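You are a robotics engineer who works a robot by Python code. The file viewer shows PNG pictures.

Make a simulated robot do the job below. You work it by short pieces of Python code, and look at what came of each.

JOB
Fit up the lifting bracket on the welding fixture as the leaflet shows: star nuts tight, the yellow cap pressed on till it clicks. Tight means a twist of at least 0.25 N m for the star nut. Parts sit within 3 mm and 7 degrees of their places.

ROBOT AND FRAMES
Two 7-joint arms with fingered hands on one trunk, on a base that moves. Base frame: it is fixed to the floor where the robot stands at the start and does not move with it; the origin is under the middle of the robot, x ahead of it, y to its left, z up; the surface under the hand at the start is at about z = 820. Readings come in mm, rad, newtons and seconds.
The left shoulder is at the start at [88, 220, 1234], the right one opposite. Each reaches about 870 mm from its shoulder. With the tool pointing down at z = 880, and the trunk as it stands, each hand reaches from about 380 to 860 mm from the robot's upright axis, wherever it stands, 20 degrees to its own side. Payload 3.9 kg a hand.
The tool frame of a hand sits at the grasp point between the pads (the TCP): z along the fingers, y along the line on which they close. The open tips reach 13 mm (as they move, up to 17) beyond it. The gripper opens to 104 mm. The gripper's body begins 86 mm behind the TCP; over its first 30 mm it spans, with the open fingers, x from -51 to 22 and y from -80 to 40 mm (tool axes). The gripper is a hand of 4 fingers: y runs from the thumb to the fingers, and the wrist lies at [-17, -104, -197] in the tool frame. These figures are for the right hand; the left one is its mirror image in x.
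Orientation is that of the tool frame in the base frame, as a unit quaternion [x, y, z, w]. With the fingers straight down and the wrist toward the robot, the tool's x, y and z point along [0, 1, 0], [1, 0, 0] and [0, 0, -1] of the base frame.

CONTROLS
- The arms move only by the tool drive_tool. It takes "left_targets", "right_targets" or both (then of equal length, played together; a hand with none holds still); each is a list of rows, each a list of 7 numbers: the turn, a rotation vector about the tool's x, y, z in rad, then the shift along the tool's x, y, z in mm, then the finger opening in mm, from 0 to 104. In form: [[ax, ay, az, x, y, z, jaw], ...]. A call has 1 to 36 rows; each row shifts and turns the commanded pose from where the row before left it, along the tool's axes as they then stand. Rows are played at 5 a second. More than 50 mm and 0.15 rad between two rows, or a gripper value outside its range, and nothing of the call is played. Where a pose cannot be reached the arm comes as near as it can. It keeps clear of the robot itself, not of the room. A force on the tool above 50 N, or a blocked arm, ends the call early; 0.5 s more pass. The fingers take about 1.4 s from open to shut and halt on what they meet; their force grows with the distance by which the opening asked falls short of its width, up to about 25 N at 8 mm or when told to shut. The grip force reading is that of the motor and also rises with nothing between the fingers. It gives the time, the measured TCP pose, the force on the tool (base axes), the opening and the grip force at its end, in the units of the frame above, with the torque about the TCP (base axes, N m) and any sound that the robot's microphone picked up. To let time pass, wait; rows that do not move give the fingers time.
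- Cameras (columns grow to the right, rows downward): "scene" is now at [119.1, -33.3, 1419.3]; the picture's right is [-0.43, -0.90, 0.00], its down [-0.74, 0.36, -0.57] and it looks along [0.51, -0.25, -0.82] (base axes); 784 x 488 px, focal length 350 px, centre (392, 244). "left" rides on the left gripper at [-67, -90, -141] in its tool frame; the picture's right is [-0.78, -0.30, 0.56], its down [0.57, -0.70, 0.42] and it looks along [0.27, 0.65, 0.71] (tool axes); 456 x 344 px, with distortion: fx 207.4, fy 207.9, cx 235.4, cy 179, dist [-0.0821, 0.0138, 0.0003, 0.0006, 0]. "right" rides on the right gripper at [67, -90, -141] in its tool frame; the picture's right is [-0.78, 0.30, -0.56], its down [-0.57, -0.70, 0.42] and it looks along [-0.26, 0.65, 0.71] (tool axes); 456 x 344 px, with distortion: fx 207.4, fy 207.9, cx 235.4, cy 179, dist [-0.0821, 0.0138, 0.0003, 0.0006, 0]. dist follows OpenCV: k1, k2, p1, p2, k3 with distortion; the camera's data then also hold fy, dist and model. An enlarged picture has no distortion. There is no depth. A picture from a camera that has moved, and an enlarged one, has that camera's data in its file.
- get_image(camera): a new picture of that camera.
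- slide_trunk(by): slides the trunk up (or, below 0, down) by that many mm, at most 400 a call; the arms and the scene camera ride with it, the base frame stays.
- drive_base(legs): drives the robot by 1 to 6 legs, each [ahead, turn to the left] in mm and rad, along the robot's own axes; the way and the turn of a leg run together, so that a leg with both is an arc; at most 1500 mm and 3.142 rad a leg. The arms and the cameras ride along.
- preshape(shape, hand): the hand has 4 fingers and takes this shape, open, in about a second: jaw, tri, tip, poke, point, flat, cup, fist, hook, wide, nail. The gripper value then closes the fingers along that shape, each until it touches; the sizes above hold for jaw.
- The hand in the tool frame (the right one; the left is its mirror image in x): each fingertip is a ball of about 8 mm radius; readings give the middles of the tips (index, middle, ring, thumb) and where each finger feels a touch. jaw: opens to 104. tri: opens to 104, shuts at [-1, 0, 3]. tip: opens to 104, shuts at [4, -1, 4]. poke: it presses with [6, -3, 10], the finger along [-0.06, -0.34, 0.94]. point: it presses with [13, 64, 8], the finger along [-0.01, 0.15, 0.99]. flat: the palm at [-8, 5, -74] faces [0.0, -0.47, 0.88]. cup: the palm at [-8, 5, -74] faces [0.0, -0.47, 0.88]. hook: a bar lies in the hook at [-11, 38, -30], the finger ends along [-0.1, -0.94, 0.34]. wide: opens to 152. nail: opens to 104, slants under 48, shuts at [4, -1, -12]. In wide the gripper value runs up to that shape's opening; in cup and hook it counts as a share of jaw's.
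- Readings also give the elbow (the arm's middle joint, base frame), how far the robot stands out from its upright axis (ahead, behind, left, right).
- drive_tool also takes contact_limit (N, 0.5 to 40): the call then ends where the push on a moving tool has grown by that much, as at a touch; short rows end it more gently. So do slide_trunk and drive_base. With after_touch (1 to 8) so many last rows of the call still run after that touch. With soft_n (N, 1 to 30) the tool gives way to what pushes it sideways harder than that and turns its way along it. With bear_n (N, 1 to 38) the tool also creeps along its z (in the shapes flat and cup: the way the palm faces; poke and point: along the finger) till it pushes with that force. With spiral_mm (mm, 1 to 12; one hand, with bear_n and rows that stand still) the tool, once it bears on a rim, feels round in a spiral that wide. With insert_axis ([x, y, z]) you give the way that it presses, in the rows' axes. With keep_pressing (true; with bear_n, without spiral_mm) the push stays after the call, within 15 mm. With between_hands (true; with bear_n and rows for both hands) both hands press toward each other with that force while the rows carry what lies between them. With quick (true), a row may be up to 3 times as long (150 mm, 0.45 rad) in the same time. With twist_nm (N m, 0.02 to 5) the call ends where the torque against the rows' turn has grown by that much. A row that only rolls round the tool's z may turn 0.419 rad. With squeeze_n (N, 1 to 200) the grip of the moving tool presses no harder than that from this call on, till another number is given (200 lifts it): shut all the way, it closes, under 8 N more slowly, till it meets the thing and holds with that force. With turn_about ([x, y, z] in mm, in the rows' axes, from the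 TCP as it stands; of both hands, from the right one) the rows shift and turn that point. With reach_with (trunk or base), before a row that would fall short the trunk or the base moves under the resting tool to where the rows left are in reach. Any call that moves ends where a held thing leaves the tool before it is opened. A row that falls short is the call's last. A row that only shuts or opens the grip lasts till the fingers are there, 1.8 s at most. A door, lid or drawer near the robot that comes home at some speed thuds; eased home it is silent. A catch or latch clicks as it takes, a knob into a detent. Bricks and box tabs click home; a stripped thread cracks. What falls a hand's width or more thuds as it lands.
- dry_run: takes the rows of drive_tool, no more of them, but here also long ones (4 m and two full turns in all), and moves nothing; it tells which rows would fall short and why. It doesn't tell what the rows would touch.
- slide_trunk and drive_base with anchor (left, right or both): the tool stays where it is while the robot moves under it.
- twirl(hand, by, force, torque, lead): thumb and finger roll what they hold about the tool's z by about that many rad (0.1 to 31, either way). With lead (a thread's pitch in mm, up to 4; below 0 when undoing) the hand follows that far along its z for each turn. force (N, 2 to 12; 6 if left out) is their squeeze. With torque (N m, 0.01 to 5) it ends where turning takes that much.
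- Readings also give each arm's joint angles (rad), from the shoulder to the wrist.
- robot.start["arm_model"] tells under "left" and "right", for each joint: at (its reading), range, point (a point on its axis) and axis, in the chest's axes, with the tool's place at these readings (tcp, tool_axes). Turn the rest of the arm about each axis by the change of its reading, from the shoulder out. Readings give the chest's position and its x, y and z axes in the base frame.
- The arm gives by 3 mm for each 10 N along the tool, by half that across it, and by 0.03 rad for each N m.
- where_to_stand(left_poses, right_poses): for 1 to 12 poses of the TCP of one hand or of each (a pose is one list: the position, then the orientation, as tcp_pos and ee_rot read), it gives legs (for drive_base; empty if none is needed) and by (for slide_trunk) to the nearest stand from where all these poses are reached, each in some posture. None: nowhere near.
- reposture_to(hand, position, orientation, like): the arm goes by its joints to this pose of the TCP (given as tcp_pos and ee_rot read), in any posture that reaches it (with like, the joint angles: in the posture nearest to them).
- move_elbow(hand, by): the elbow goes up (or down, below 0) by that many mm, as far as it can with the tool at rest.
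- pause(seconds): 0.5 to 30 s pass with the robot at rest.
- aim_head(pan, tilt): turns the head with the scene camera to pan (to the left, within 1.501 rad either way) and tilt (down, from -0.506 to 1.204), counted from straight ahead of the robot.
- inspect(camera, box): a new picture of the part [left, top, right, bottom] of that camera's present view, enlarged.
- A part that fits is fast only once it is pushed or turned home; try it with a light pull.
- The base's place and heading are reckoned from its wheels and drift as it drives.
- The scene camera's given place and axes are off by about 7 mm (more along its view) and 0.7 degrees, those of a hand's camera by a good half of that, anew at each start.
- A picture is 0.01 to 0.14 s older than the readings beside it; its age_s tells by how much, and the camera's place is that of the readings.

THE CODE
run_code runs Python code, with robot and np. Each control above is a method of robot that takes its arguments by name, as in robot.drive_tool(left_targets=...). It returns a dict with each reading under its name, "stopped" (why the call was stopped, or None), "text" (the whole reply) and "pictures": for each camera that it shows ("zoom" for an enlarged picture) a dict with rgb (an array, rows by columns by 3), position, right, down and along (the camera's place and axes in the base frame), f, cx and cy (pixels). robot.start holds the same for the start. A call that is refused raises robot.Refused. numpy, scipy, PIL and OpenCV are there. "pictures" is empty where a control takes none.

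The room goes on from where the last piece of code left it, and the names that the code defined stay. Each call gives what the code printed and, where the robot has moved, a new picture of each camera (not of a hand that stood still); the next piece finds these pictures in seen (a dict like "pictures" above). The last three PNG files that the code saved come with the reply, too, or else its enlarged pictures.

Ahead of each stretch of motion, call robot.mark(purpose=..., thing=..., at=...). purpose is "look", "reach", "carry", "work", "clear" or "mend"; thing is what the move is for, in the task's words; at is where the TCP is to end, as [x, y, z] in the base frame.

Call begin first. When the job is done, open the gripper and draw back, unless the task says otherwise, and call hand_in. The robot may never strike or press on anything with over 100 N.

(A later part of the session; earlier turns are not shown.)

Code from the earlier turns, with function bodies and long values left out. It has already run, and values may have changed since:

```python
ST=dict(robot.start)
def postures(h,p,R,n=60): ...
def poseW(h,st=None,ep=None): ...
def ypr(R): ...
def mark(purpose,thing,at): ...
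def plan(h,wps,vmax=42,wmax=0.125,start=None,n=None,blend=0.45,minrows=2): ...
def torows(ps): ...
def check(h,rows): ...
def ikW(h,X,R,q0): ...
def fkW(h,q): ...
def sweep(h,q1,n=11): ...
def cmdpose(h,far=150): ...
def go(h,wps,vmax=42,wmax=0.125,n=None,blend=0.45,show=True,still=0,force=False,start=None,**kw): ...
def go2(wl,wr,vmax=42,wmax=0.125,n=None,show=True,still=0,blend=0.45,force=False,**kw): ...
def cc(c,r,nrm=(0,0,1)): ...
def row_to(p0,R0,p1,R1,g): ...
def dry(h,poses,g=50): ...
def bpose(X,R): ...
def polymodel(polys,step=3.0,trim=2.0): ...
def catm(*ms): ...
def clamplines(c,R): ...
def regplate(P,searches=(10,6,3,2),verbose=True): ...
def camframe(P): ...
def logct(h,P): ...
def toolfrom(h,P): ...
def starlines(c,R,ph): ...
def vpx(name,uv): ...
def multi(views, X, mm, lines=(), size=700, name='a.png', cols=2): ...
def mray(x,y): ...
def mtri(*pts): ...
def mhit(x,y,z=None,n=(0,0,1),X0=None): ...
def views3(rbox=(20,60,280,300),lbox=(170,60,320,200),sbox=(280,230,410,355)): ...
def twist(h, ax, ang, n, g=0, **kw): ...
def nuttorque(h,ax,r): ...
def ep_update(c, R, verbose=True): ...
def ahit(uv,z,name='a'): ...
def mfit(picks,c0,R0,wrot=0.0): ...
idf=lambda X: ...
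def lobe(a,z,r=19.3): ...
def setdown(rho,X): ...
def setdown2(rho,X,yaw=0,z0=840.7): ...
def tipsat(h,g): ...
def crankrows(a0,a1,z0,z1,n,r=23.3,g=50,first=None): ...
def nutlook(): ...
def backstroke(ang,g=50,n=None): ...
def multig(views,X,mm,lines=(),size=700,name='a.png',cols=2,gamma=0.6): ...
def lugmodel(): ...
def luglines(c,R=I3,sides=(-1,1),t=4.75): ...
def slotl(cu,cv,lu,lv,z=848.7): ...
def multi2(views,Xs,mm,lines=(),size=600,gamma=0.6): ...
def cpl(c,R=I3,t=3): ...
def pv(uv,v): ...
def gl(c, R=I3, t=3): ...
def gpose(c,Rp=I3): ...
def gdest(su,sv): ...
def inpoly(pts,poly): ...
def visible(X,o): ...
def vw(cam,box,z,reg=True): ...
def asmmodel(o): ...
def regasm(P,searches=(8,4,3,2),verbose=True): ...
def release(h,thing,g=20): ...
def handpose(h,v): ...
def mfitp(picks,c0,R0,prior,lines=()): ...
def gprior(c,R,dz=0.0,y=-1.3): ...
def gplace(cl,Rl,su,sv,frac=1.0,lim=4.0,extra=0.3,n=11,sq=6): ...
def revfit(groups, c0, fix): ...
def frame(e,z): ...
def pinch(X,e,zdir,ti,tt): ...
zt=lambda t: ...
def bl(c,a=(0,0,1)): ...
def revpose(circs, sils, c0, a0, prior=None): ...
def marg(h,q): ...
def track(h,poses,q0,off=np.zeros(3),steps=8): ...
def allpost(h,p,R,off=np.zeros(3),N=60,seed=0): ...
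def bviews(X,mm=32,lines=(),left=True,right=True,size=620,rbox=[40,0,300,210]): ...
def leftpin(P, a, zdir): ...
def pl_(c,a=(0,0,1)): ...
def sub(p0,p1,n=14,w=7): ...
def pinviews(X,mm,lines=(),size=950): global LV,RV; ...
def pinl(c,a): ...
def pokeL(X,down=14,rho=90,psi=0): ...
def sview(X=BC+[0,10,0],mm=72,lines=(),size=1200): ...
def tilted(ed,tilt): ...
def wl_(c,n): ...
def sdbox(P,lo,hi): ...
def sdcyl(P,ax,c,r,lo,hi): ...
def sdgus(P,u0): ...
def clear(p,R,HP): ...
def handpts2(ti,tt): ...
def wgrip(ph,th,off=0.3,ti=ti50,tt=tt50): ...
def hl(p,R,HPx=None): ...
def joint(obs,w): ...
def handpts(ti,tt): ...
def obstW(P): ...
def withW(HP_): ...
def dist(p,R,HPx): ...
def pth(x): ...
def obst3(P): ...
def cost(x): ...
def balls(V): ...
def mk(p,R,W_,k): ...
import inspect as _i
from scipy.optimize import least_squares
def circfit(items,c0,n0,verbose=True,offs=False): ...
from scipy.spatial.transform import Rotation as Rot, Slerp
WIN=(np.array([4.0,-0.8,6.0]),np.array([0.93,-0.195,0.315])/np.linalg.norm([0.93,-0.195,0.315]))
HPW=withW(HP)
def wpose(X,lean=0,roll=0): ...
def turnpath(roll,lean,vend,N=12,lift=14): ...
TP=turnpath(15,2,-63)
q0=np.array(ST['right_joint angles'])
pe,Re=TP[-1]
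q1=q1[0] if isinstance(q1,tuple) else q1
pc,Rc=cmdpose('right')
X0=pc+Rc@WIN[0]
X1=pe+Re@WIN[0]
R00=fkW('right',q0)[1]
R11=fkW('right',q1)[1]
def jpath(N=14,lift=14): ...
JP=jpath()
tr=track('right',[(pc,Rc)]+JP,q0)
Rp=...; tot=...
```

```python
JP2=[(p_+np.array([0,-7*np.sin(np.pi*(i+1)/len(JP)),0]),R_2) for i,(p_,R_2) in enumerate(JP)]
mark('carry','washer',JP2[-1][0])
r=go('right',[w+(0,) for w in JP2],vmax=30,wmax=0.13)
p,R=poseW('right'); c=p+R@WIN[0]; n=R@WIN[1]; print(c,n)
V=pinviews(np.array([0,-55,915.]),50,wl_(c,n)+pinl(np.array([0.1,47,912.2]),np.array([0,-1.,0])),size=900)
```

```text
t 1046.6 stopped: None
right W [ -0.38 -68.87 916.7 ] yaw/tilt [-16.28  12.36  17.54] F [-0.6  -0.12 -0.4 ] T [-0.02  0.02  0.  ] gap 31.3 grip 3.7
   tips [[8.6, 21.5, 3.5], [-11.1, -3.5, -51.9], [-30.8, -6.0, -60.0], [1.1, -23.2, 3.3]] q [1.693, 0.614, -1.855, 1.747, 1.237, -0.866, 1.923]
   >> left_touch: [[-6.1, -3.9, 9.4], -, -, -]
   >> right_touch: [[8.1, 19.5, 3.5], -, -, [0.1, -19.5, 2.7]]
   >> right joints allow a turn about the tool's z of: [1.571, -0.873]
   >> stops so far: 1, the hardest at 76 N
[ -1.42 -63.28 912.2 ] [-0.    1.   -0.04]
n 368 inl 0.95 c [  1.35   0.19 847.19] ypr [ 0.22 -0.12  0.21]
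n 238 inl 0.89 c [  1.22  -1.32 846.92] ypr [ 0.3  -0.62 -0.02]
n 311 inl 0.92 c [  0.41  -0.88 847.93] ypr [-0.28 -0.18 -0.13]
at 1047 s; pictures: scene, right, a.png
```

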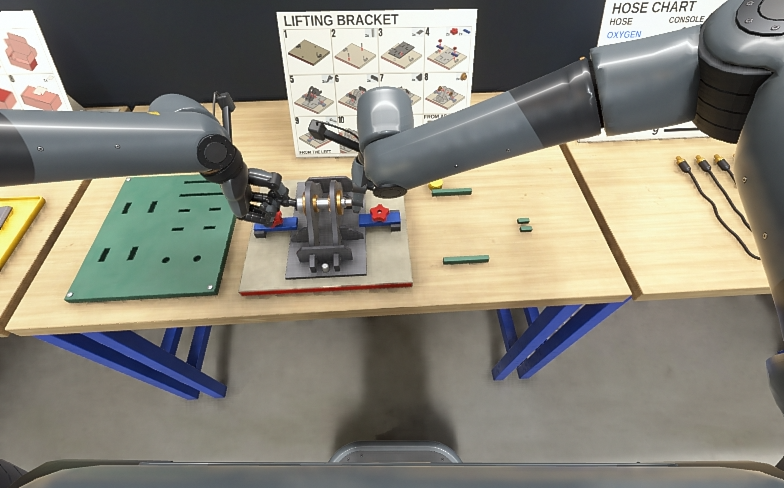

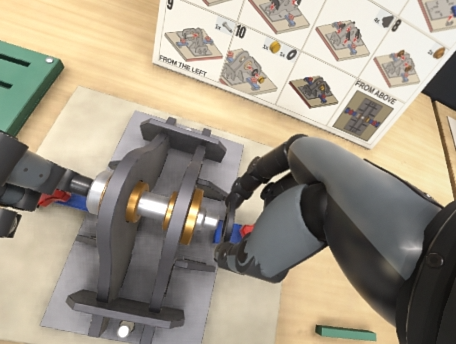

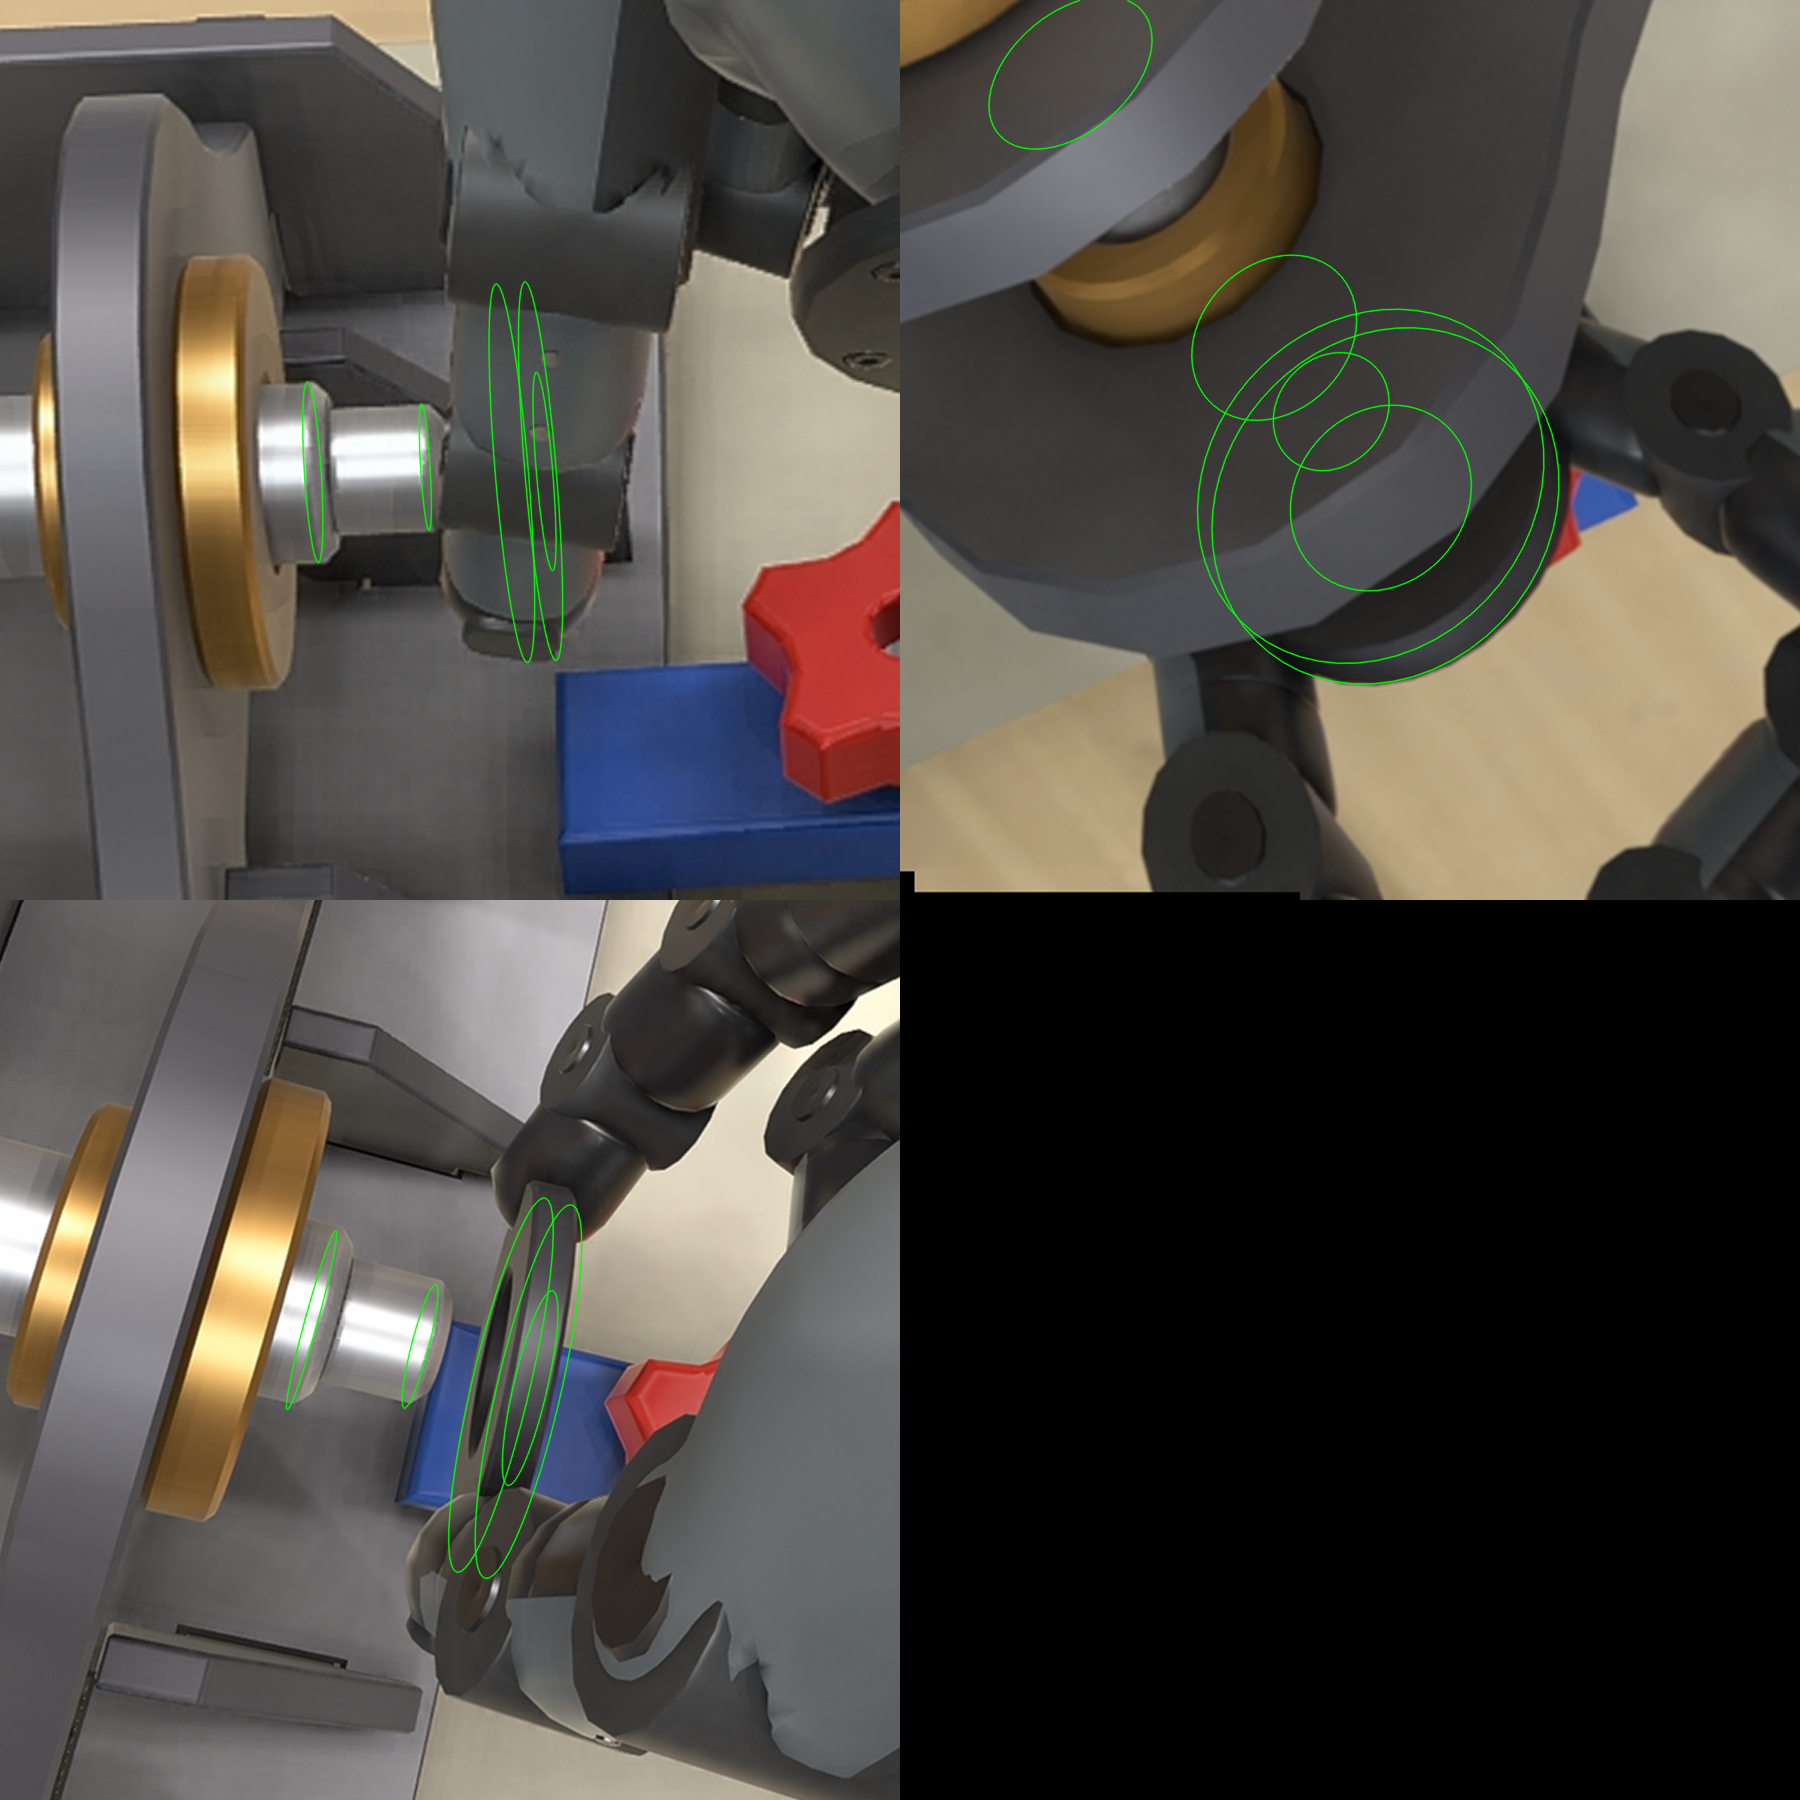

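```python
multig(V[1:],np.array([0,-55,912.]),30,(),size=950,gamma=0.5)
```

```text
at 1047 s; pictures: a.png
```

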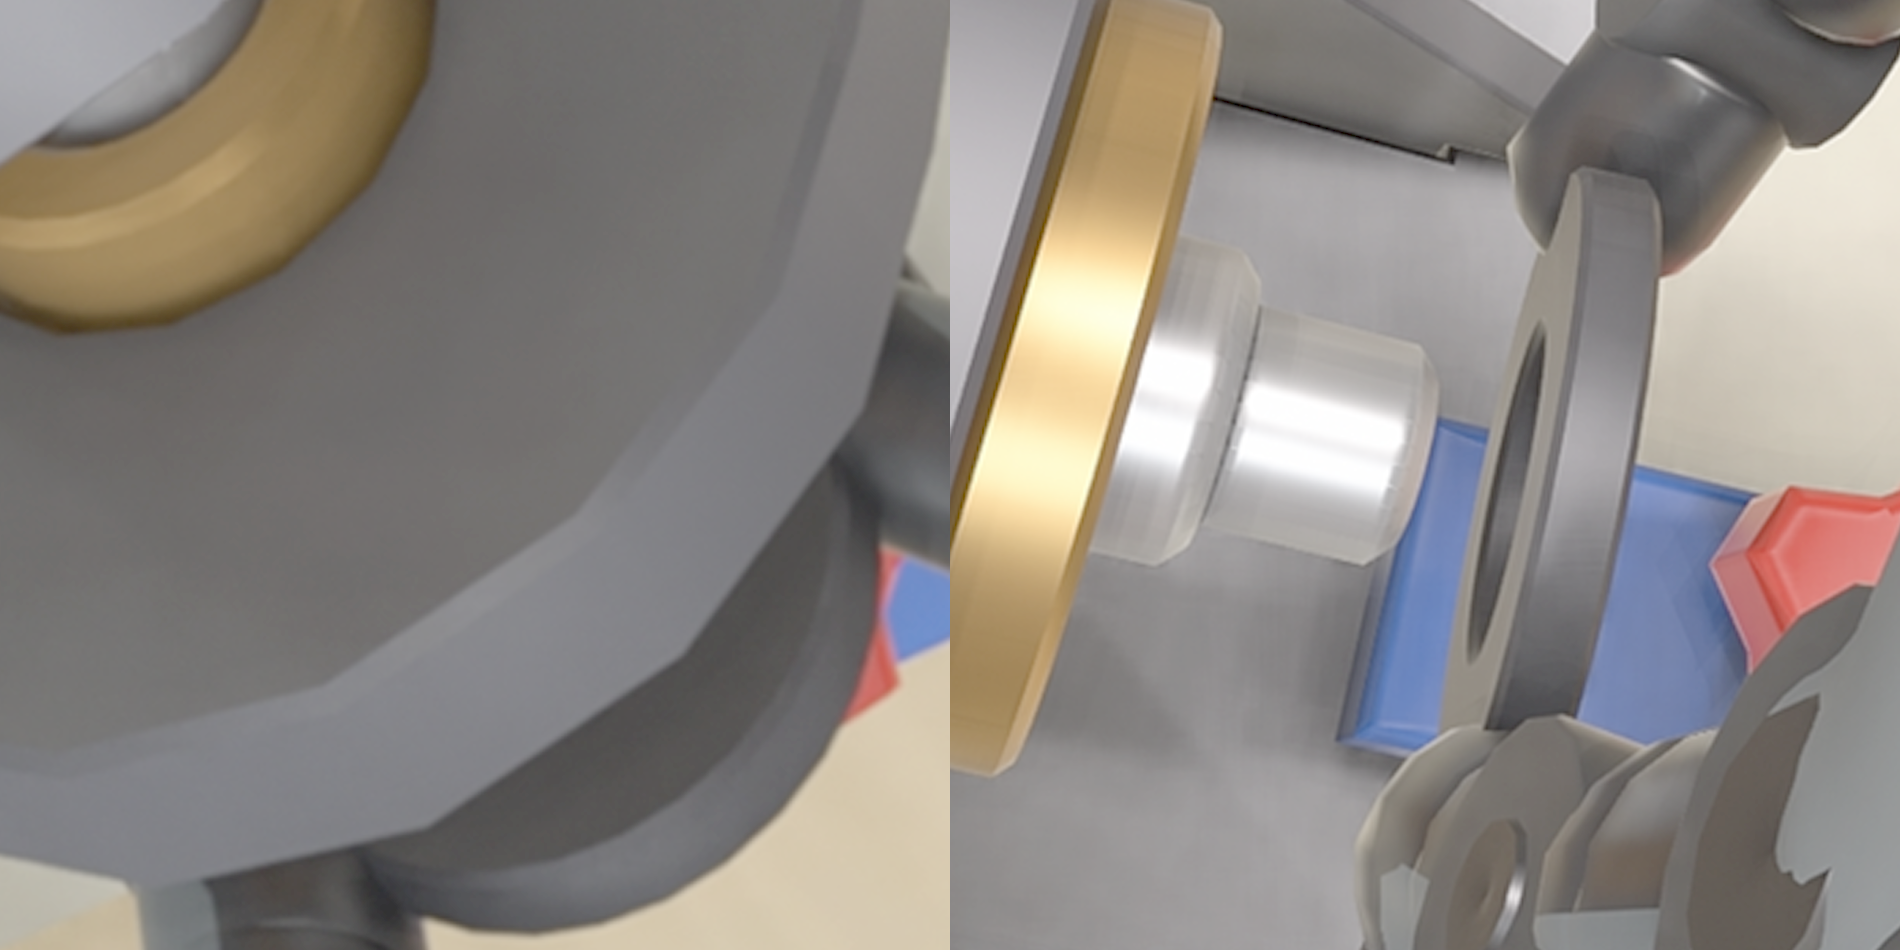

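```python
CELL=950
# n points to +v (lug side), h=+2 is the lug-side face
Lw=[(21,-1.6,[(872,640),(840,730),(775,815),(700,875),(610,922),(520,933),(430,915)]),
    (20.7,1.9,[(832,540),(815,630),(740,750),(640,825),(540,866),(440,870)])]
Rw=[(20.7,2,[(1548,250),(1510,380),(1470,570),(1443,720)]),(21,1.5,[(1592,250),(1580,400),(1545,580),(1505,720)]),
    (21,-1.7,[(1660,250),(1648,400),(1615,580),(1582,710)]),(11,2,[(1540,325),(1510,420),(1478,560),(1468,655),(1515,560),(1542,430)])]
cw,nw=circfit(Lw+Rw,c,n)
print(R.T@(cw-p),R.T@nw)
# pin axis as seen by the right camera
for q in [(1422,343),(1365,562),(1240,250),(1158,565)]:
    o,d=mray(*q); a=np.array([0,1.,0]); m=np.cross(d,a); m/=np.linalg.norm(m); print(q,(np.array([0.1,0,912.2])-o)@m,m)
multig(V[1:],np.array([0,-55,912.]),30,wl_(cw,-nw)+pinl(np.array([0.1,47,912.2]),np.array([0,-1.,0])),size=950,gamma=0.5)
```

```text
c [ -0.07 -62.65 913.1 ] n [-0.02  1.   -0.08] rms 0.33 max 0.55
[5.15 0.06 5.02] [ 0.91 -0.2   0.36]
(1422, 343) -7.76162342621836 [ 0.98 -0.    0.19]
(1365, 562) 6.140774228119723 [ 0.99 -0.    0.12]
(1240, 250) -10.558744946858589 [ 0.98 -0.    0.21]
(1158, 565) 9.168288803458156 [ 0.99 -0.    0.1 ]
at 1047 s; pictures: a.png
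```

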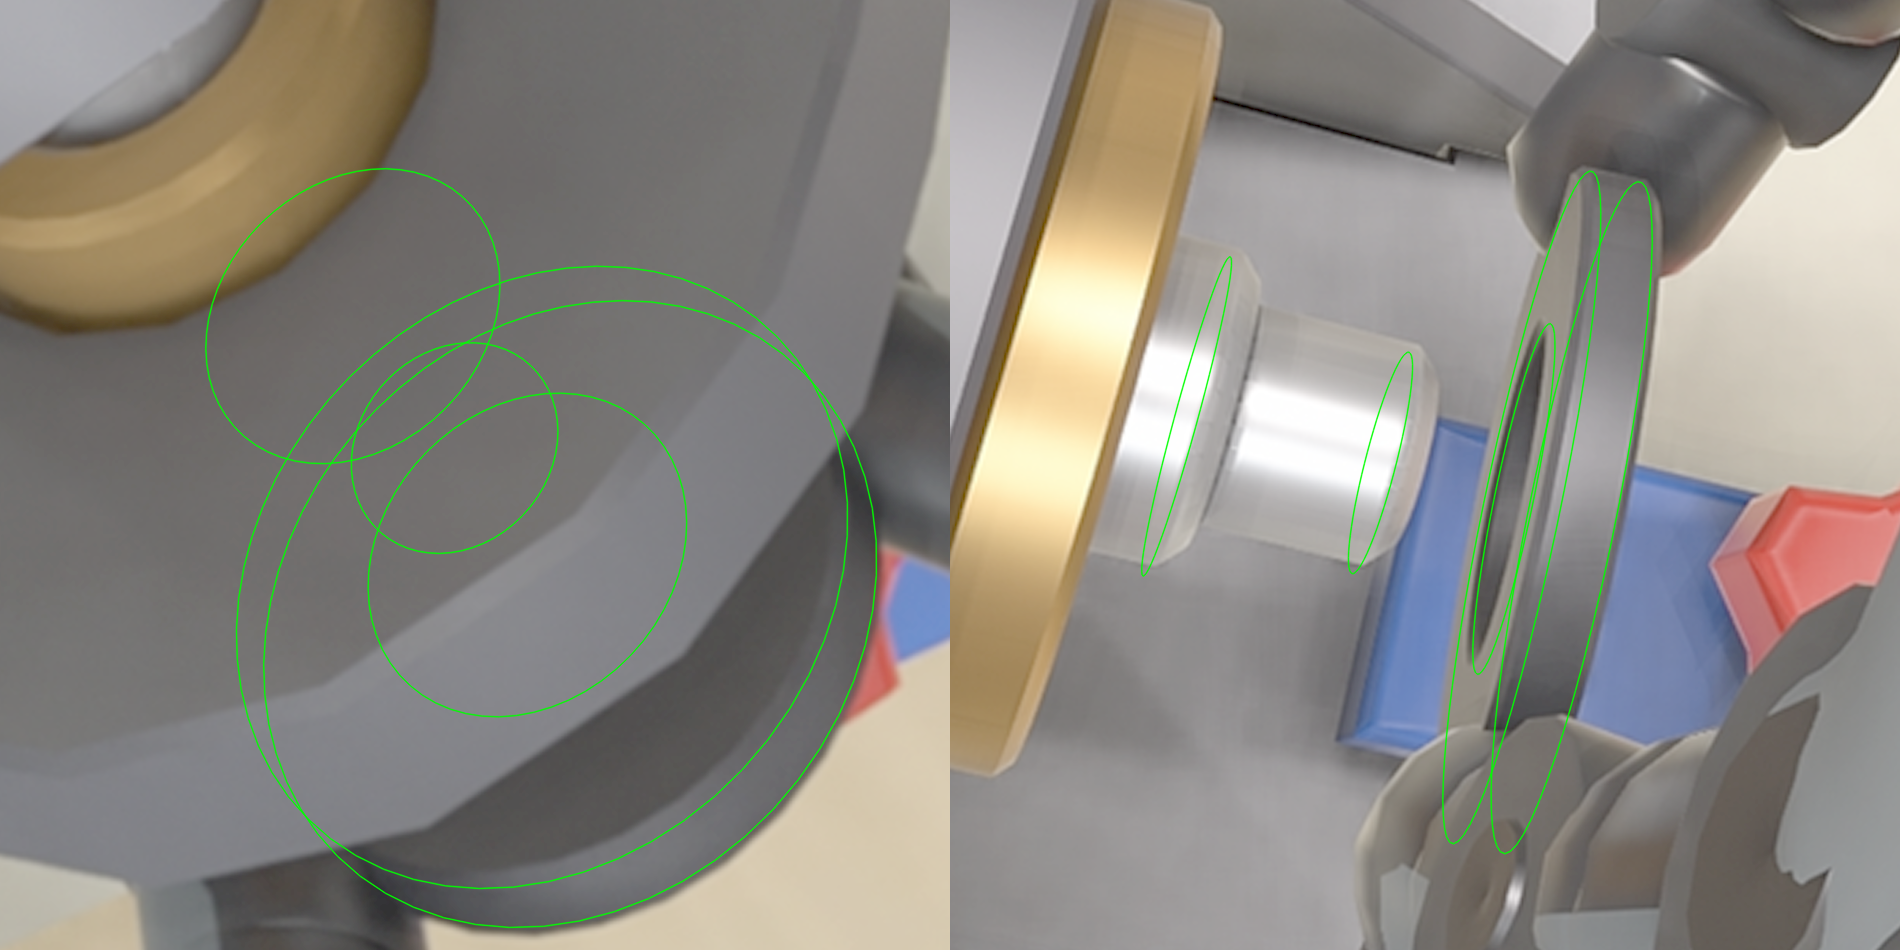

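```python
pc,Rc=cmdpose('right'); PW0,RW0=pc.copy(),Rc.copy()
d0=np.array([0.3,0,-0.5])
wps=[(PW0+d0+[0,6,0],RW0,0),(PW0+d0+[0,21.5,0],RW0,0)]
mark('work','washer',wps[-1][0])
r=go('right',wps,vmax=3,contact_limit=3,still=2)
p,R=poseW('right'); c=p+R@np.array([5.15,0.06,5.02]); n=R@np.array([0.91,-0.2,0.36]); print(c,n)
V=pinviews(np.array([0,-42,912.]),40,(),size=900)
```

```text
t 1049.1 stopped: None
right W [  2.44 -48.3  915.6 ] yaw/tilt [-16.16  12.16  17.62] F [-1.21 -0.47 -0.1 ] T [-0.02 -0.01  0.  ] gap 31.3 grip 3.2
   tips [[8.6, 21.5, 3.5], [-11.1, -3.5, -51.9], [-30.8, -6.0, -60.0], [-1.6, -24.0, 2.1]] q [1.688, 0.55, -1.833, 1.691, 1.255, -0.887, 1.922]
   >> left_mean force: [0.1, 0.76, 0.0]
   >> left_touch: [[-6.7, -3.8, 9.0], -, -, -]
   >> right_mean force: [-0.5, -0.54, -0.56]
   >> right_touch: [[7.8, 19.2, 3.7], -, -, [1.3, -20.3, 2.7]]
   >> right joints allow a turn about the tool's z of: [1.396, -0.873]
   >> stops so far: 1, the hardest at 76 N
[  2.72 -42.08 911.99] [-0.02  0.99 -0.08]
n 361 inl 0.94 c [  1.35   0.16 846.93] ypr [ 0.22 -0.12  0.22]
n 232 inl 0.89 c [  1.36  -1.41 846.58] ypr [ 0.33 -0.58 -0.03]
n 265 inl 0.97 c [  0.35  -0.5  847.89] ypr [-0.01 -0.1  -0.19]
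at 1049 s; pictures: scene, right, a.png
```

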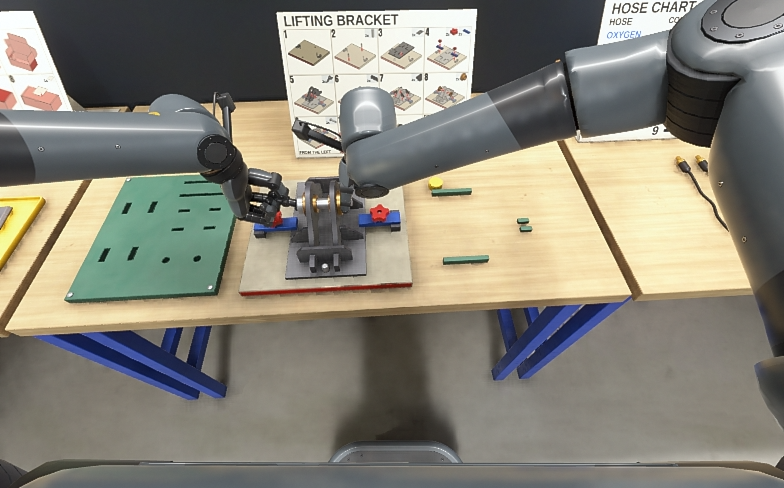

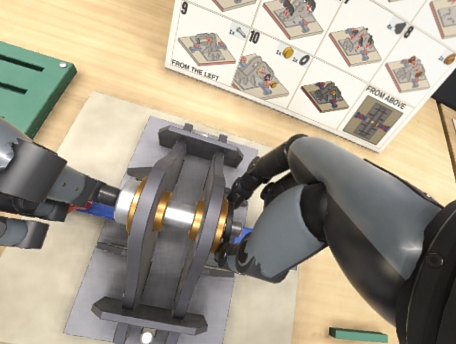

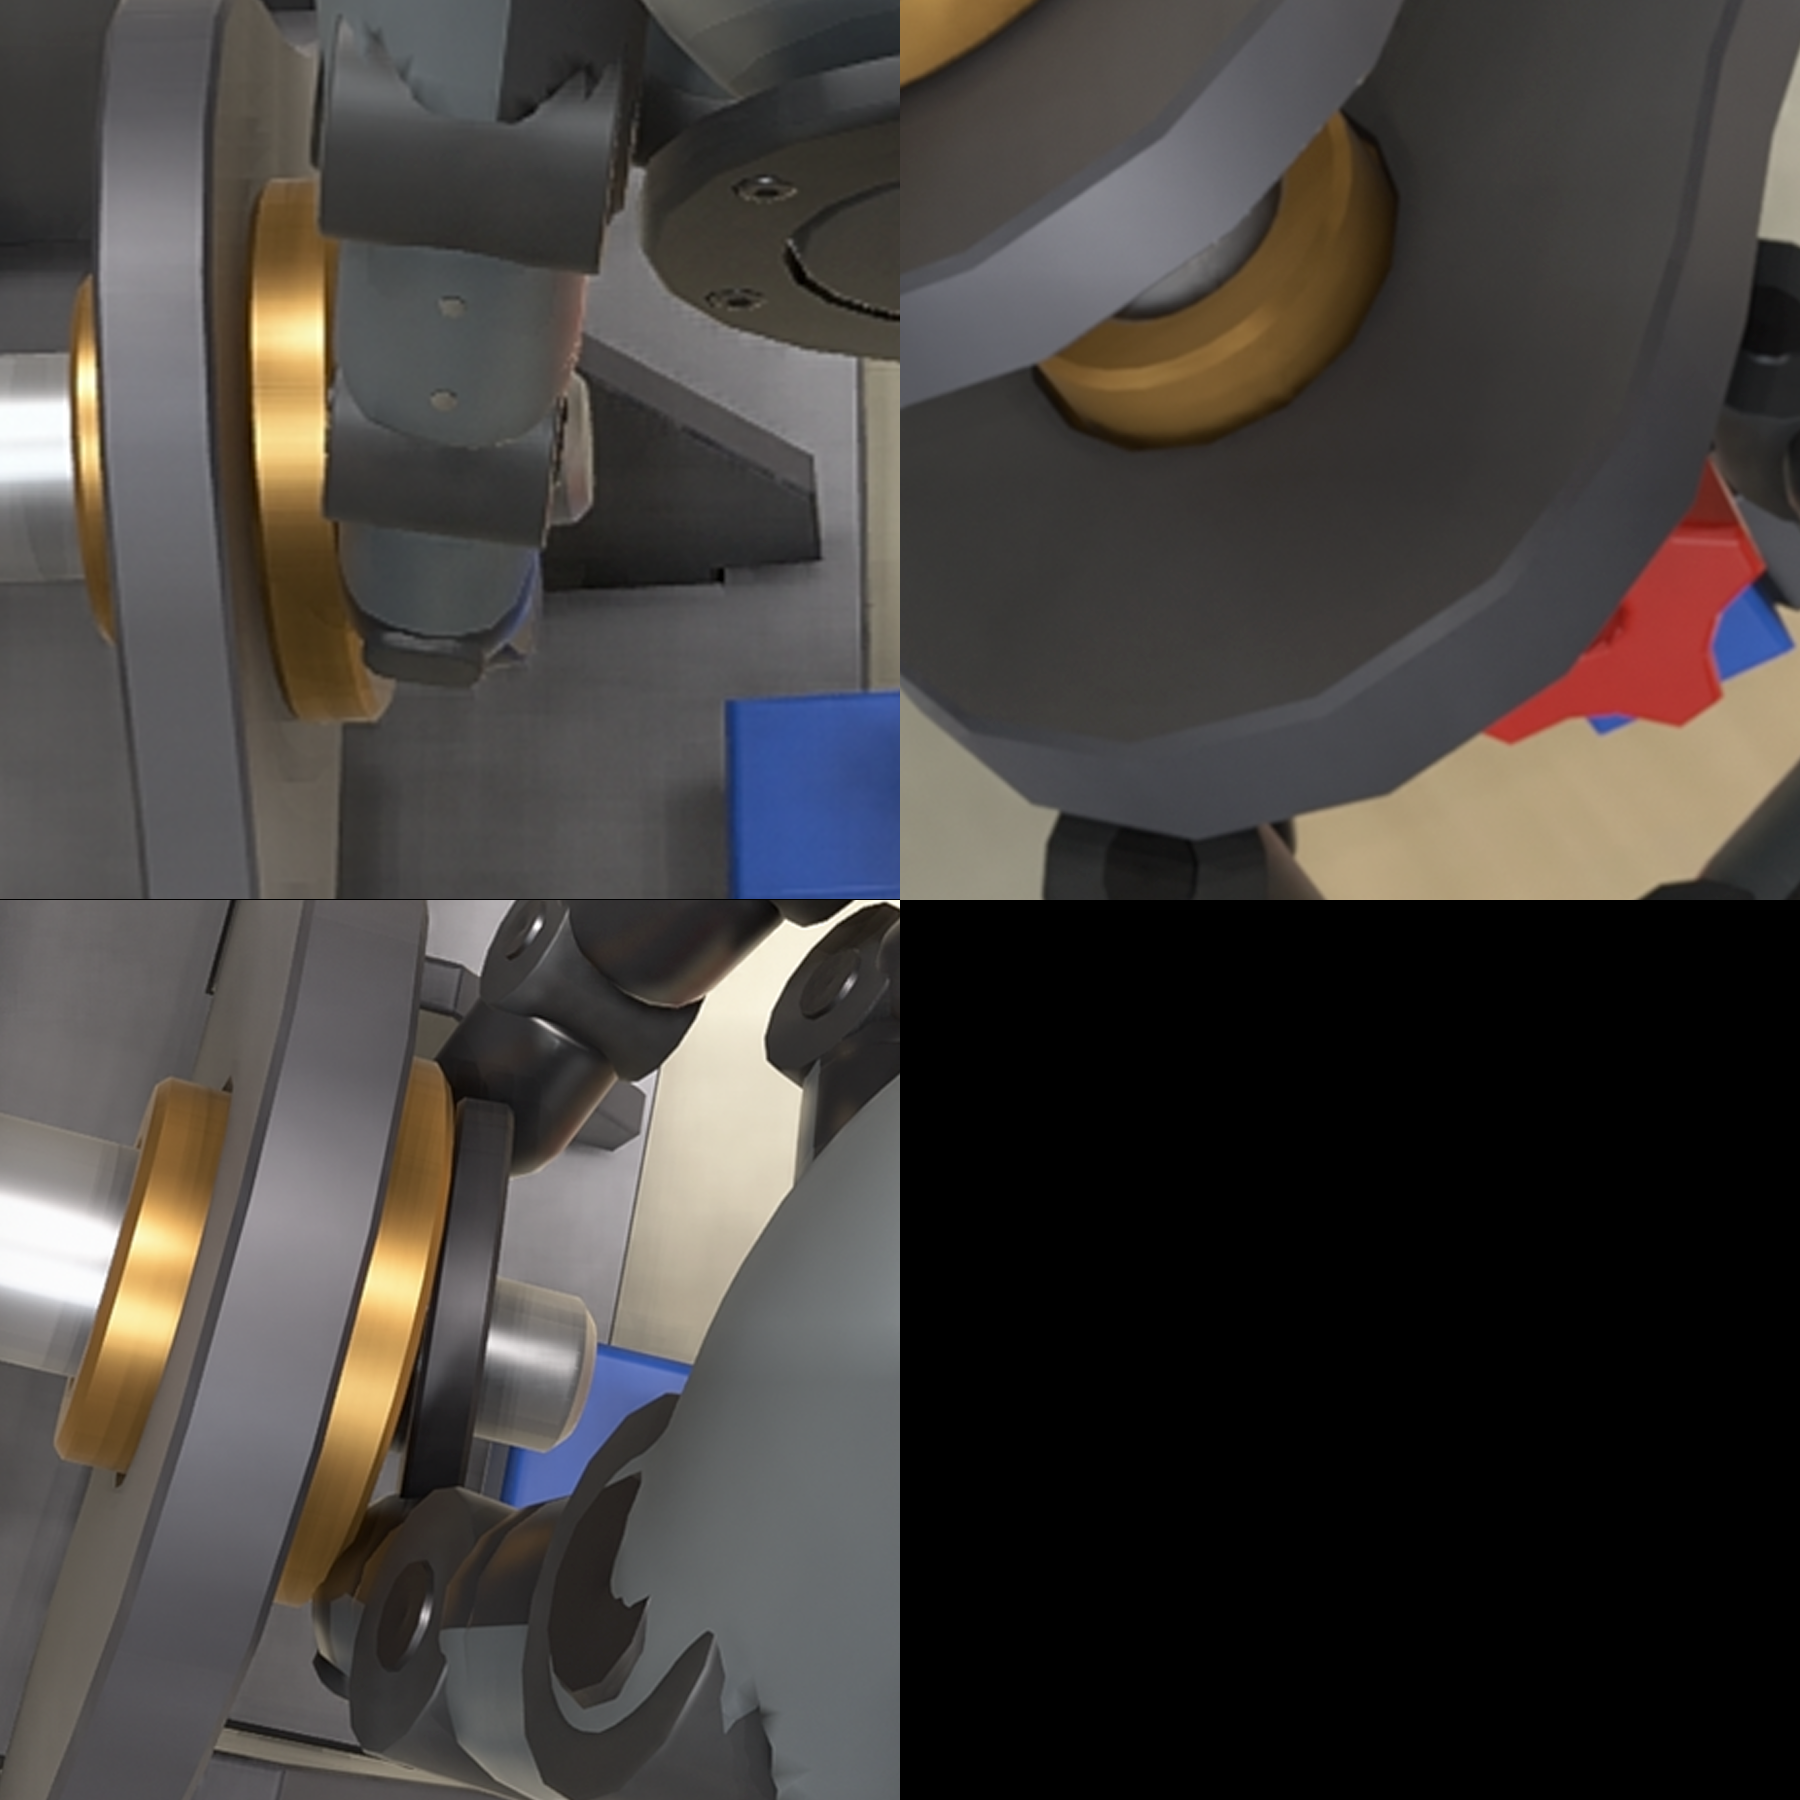

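```python
multig([V[2]],np.array([0,-42,912.]),28,(),size=1400,gamma=0.45,cols=1)
```

```text
at 1049 s; pictures: a.png
```

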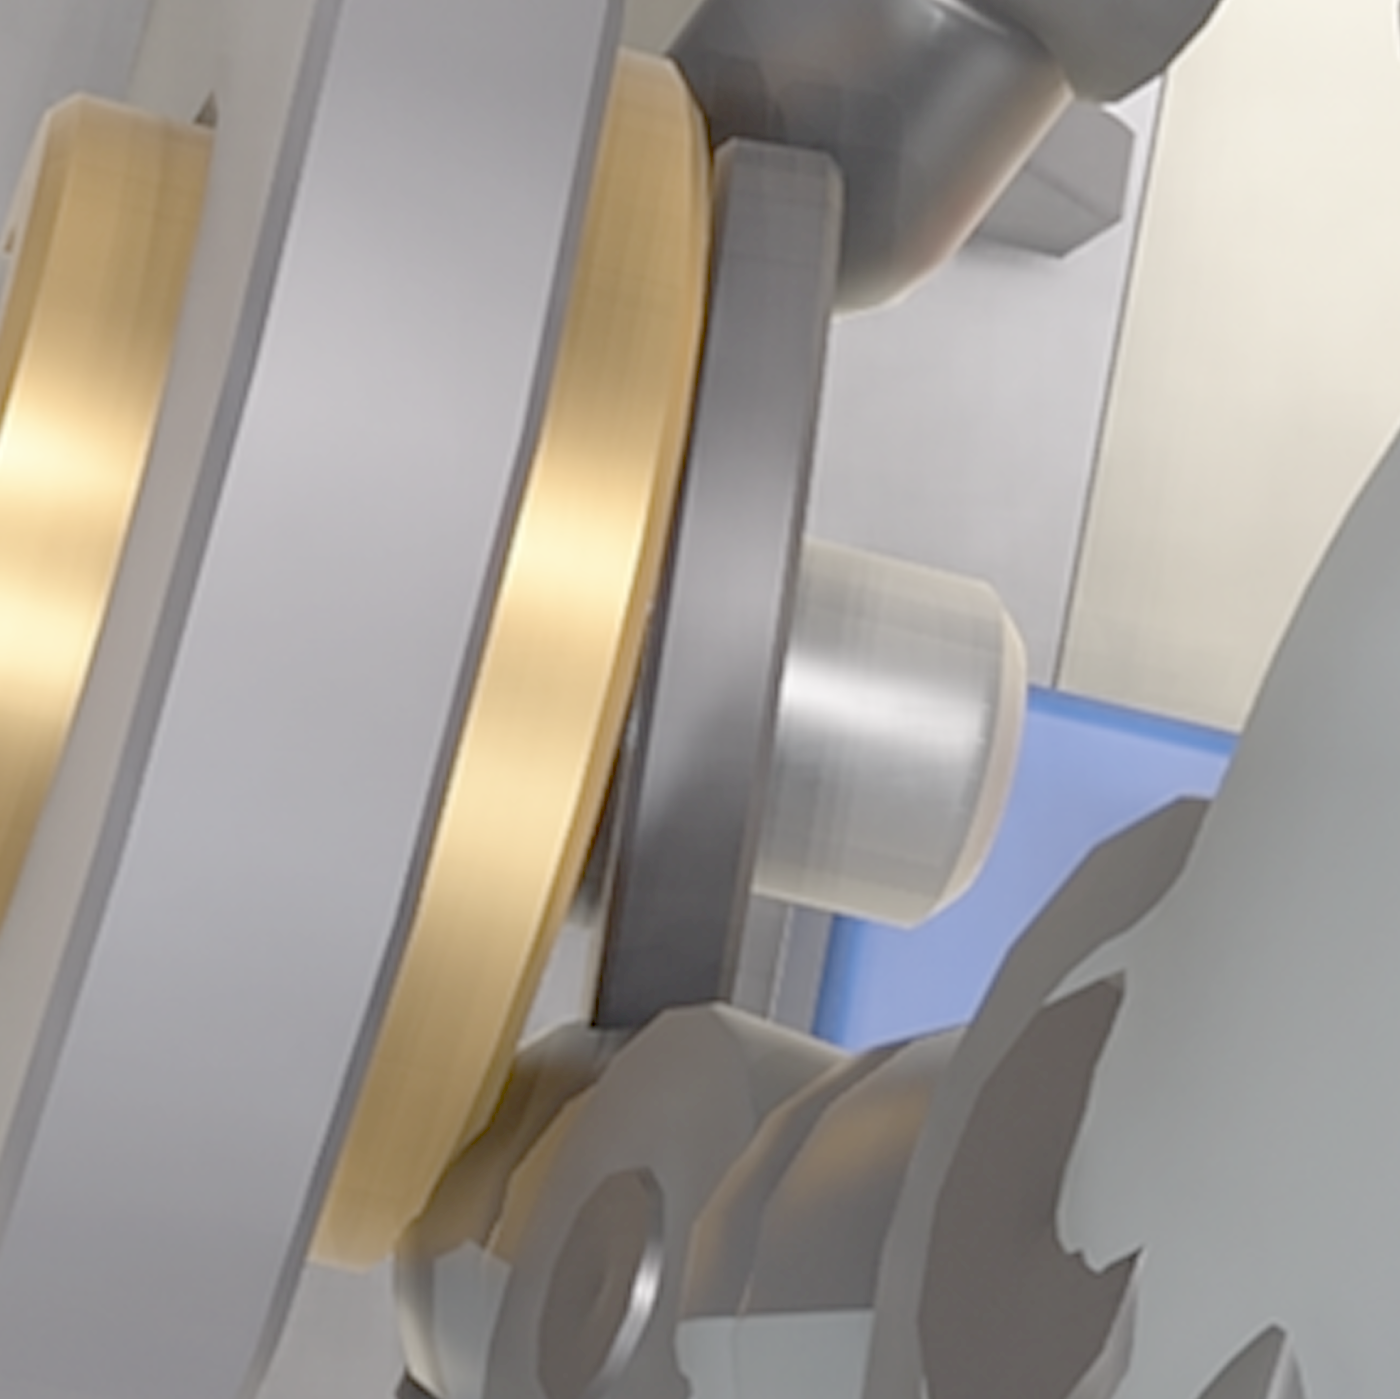

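```python
def circfit2(items,c0,n0,zsig=0.5):
    rays=[(r_,h_,[mray(*q) for q in pts]) for r_,h_,pts in items]
    th=np.linspace(0,2*np.pi,1441)
    def un(x):
        n=np.array([x[3],1,x[4]]); return x[:3],n/np.linalg.norm(n)
    def f(x):
        c,n=un(x); e1=np.cross(n,[0,0,1.]); e1/=np.linalg.norm(e1); e2=np.cross(e1,n); out=[]
        for r_,h_,rs in rays:
            P=c+h_*n+r_*(np.cos(th)[:,None]*e1+np.sin(th)[:,None]*e2)
            P=P[P[:,2]>c[2]-6]
            for o,d in rs:
                q=P-o; dd=np.linalg.norm(q-(q@d)[:,None]*d,axis=1); out.append(dd.min())
        return np.r_[out,0.2*(c[2]-c0[2])/zsig]
    s=least_squares(f,np.r_[c0,n0[0],n0[2]],x_scale=(1,1,1,.03,.03),jac=lambda x:np.array([(f(x+e)-f(x-e))/(2*np.linalg.norm(e)) for e in np.diag([.05,.05,.05,.002,.002])]).T)
    c,n=un(s.x); print('c',c,'n',n,'rms %.2f'%np.sqrt((f(s.x)**2).mean())); return c,n
cw,nw=circfit2([(21,1.6,[(735,142),(718,300),(684,550),(645,800),(606,1020)]),(21,-1.6,[(820,152),(812,400),(774,700),(742,900),(722,1000)])],[0.5,-41,912.5],[-0.1,1,-0.15])
for q,z in (((1000,740),919.2),((1025,690),917.5),((610,700),936),((520,550),936)): print(q,mhit(*q,z=z))
multig([V[2]],np.array([0,-42,912.]),28,wl_(cw,-nw)+[cc(np.array([0.6,-35,912.2]),24,np.array([0,1.,0]))] if False else wl_(cw,-nw),size=1400,gamma=0.45,cols=1)
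```

```text
c [  1.21 -41.41 912.74] n [-0.07  0.98 -0.17] rms 0.31
(1000, 740) [  0.18 -52.52 919.2 ]
(1025, 690) [  2.57 -53.62 917.5 ]
(610, 700) [ -4.25 -33.93 936.  ]
(520, 550) [ -0.02 -29.72 936.  ]
at 1049 s; pictures: a.png
```

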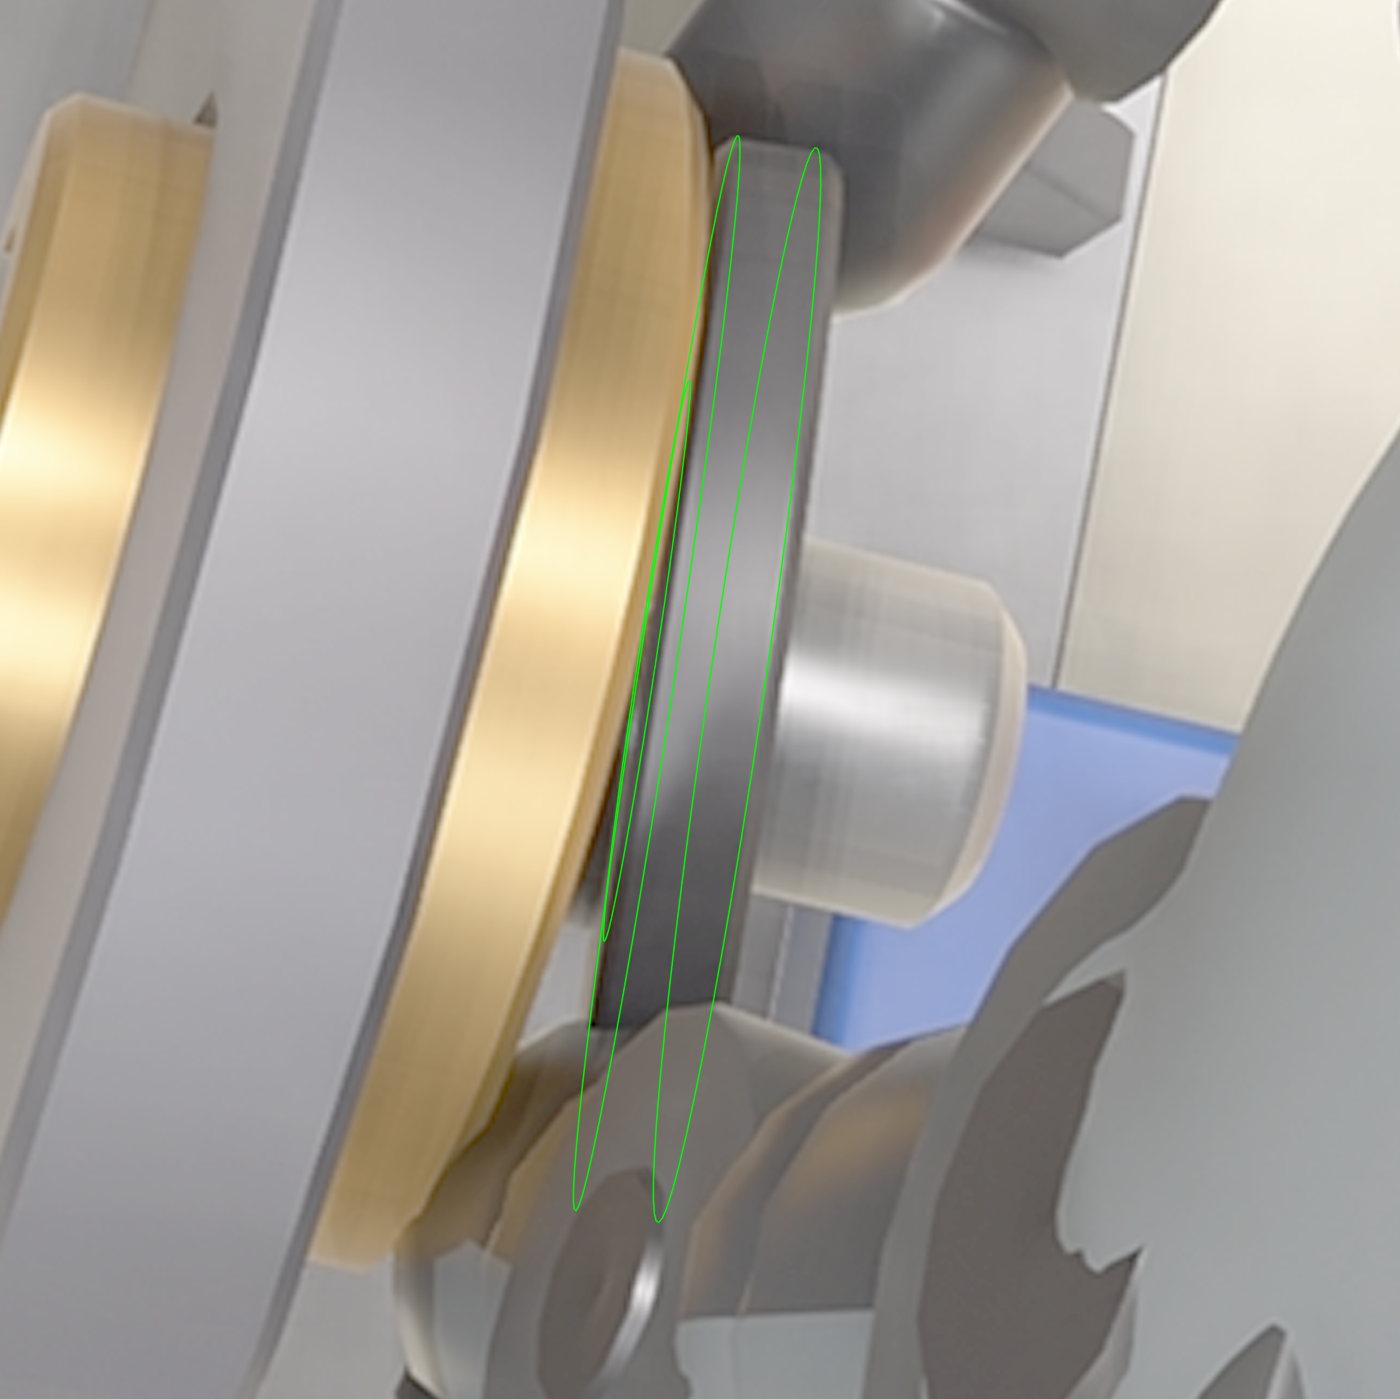

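```python
pc,Rc=cmdpose('right'); plc,Rlc=cmdpose('left'); PL0,RL0=plc.copy(),Rlc.copy(); print(pc,plc)
mark('work','washer',pc+[0,2.2,0])
r=go2([(plc+[0,-2.2,0],Rlc,104)],[(pc+[0,2.2,-0.3],Rc,0)],n=3,still=2,contact_limit=5)
V=pinviews(np.array([0,-42,912.]),40,(),size=900)
multig([V[0],V[2]],np.array([0,-40,912.]),30,(),size=950,gamma=0.45)
```

```text
[  1.6  -47.25 914.61] [ -6.81  55.3  915.92]
t 1051.3 stopped: None
left W [ -7.92  53.23 917.3 ] yaw/tilt [92.77 -2.17 53.09] F [ 0.82  2.89 -0.2 ] T [-0.01  0.02  0.01] gap 0.0 grip 0.0
   tips [[-7.2, 0.1, 2.4], [10.8, -3.0, -45.5], [29.5, -7.3, -54.3], [-5.5, -3.4, -40.4]] q [1.438, 1.367, -1.728, 1.976, 1.765, -0.862, 2.447]
right W [  2.45 -46.37 915.4 ] yaw/tilt [-16.16  12.16  17.62] F [-1.37 -1.17 -1.2 ] T [0.   0.   0.01] gap 32.6 grip 3.5
   tips [[8.6, 21.5, 3.5], [-11.1, -3.5, -51.9], [-30.8, -6.0, -60.0], [0.3, -24.0, 2.8]] q [1.688, 0.545, -1.831, 1.686, 1.257, -0.89, 1.92]
   >> left_mean force: [0.66, 1.67, -0.37]
   >> left_touch: [[-5.1, -4.3, 8.2], -, -, -]
   >> right_mean force: [-0.8, -0.42, -1.02]
   >> right_touch: [[7.9, 19.4, 4.5], -, -, [1.4, -21.8, 3.3]]
   >> left joints allow a turn about the tool's z of: [6.283, -1.571]
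   >> right joints allow a turn about the tool's z of: [1.396, -0.873]
   >> stops so far: 1, the hardest at 76 N
n 338 inl 0.95 c [  1.28   0.17 847.03] ypr [ 0.22 -0.12  0.15]
n 200 inl 0.96 c [  1.07  -1.61 847.25] ypr [ 0.21 -0.42 -0.11]
n 265 inl 0.95 c [ -1.04  -1.18 847.43] ypr [-0.12  0.01 -0.12]
at 1051 s; pictures: scene, a.png
```

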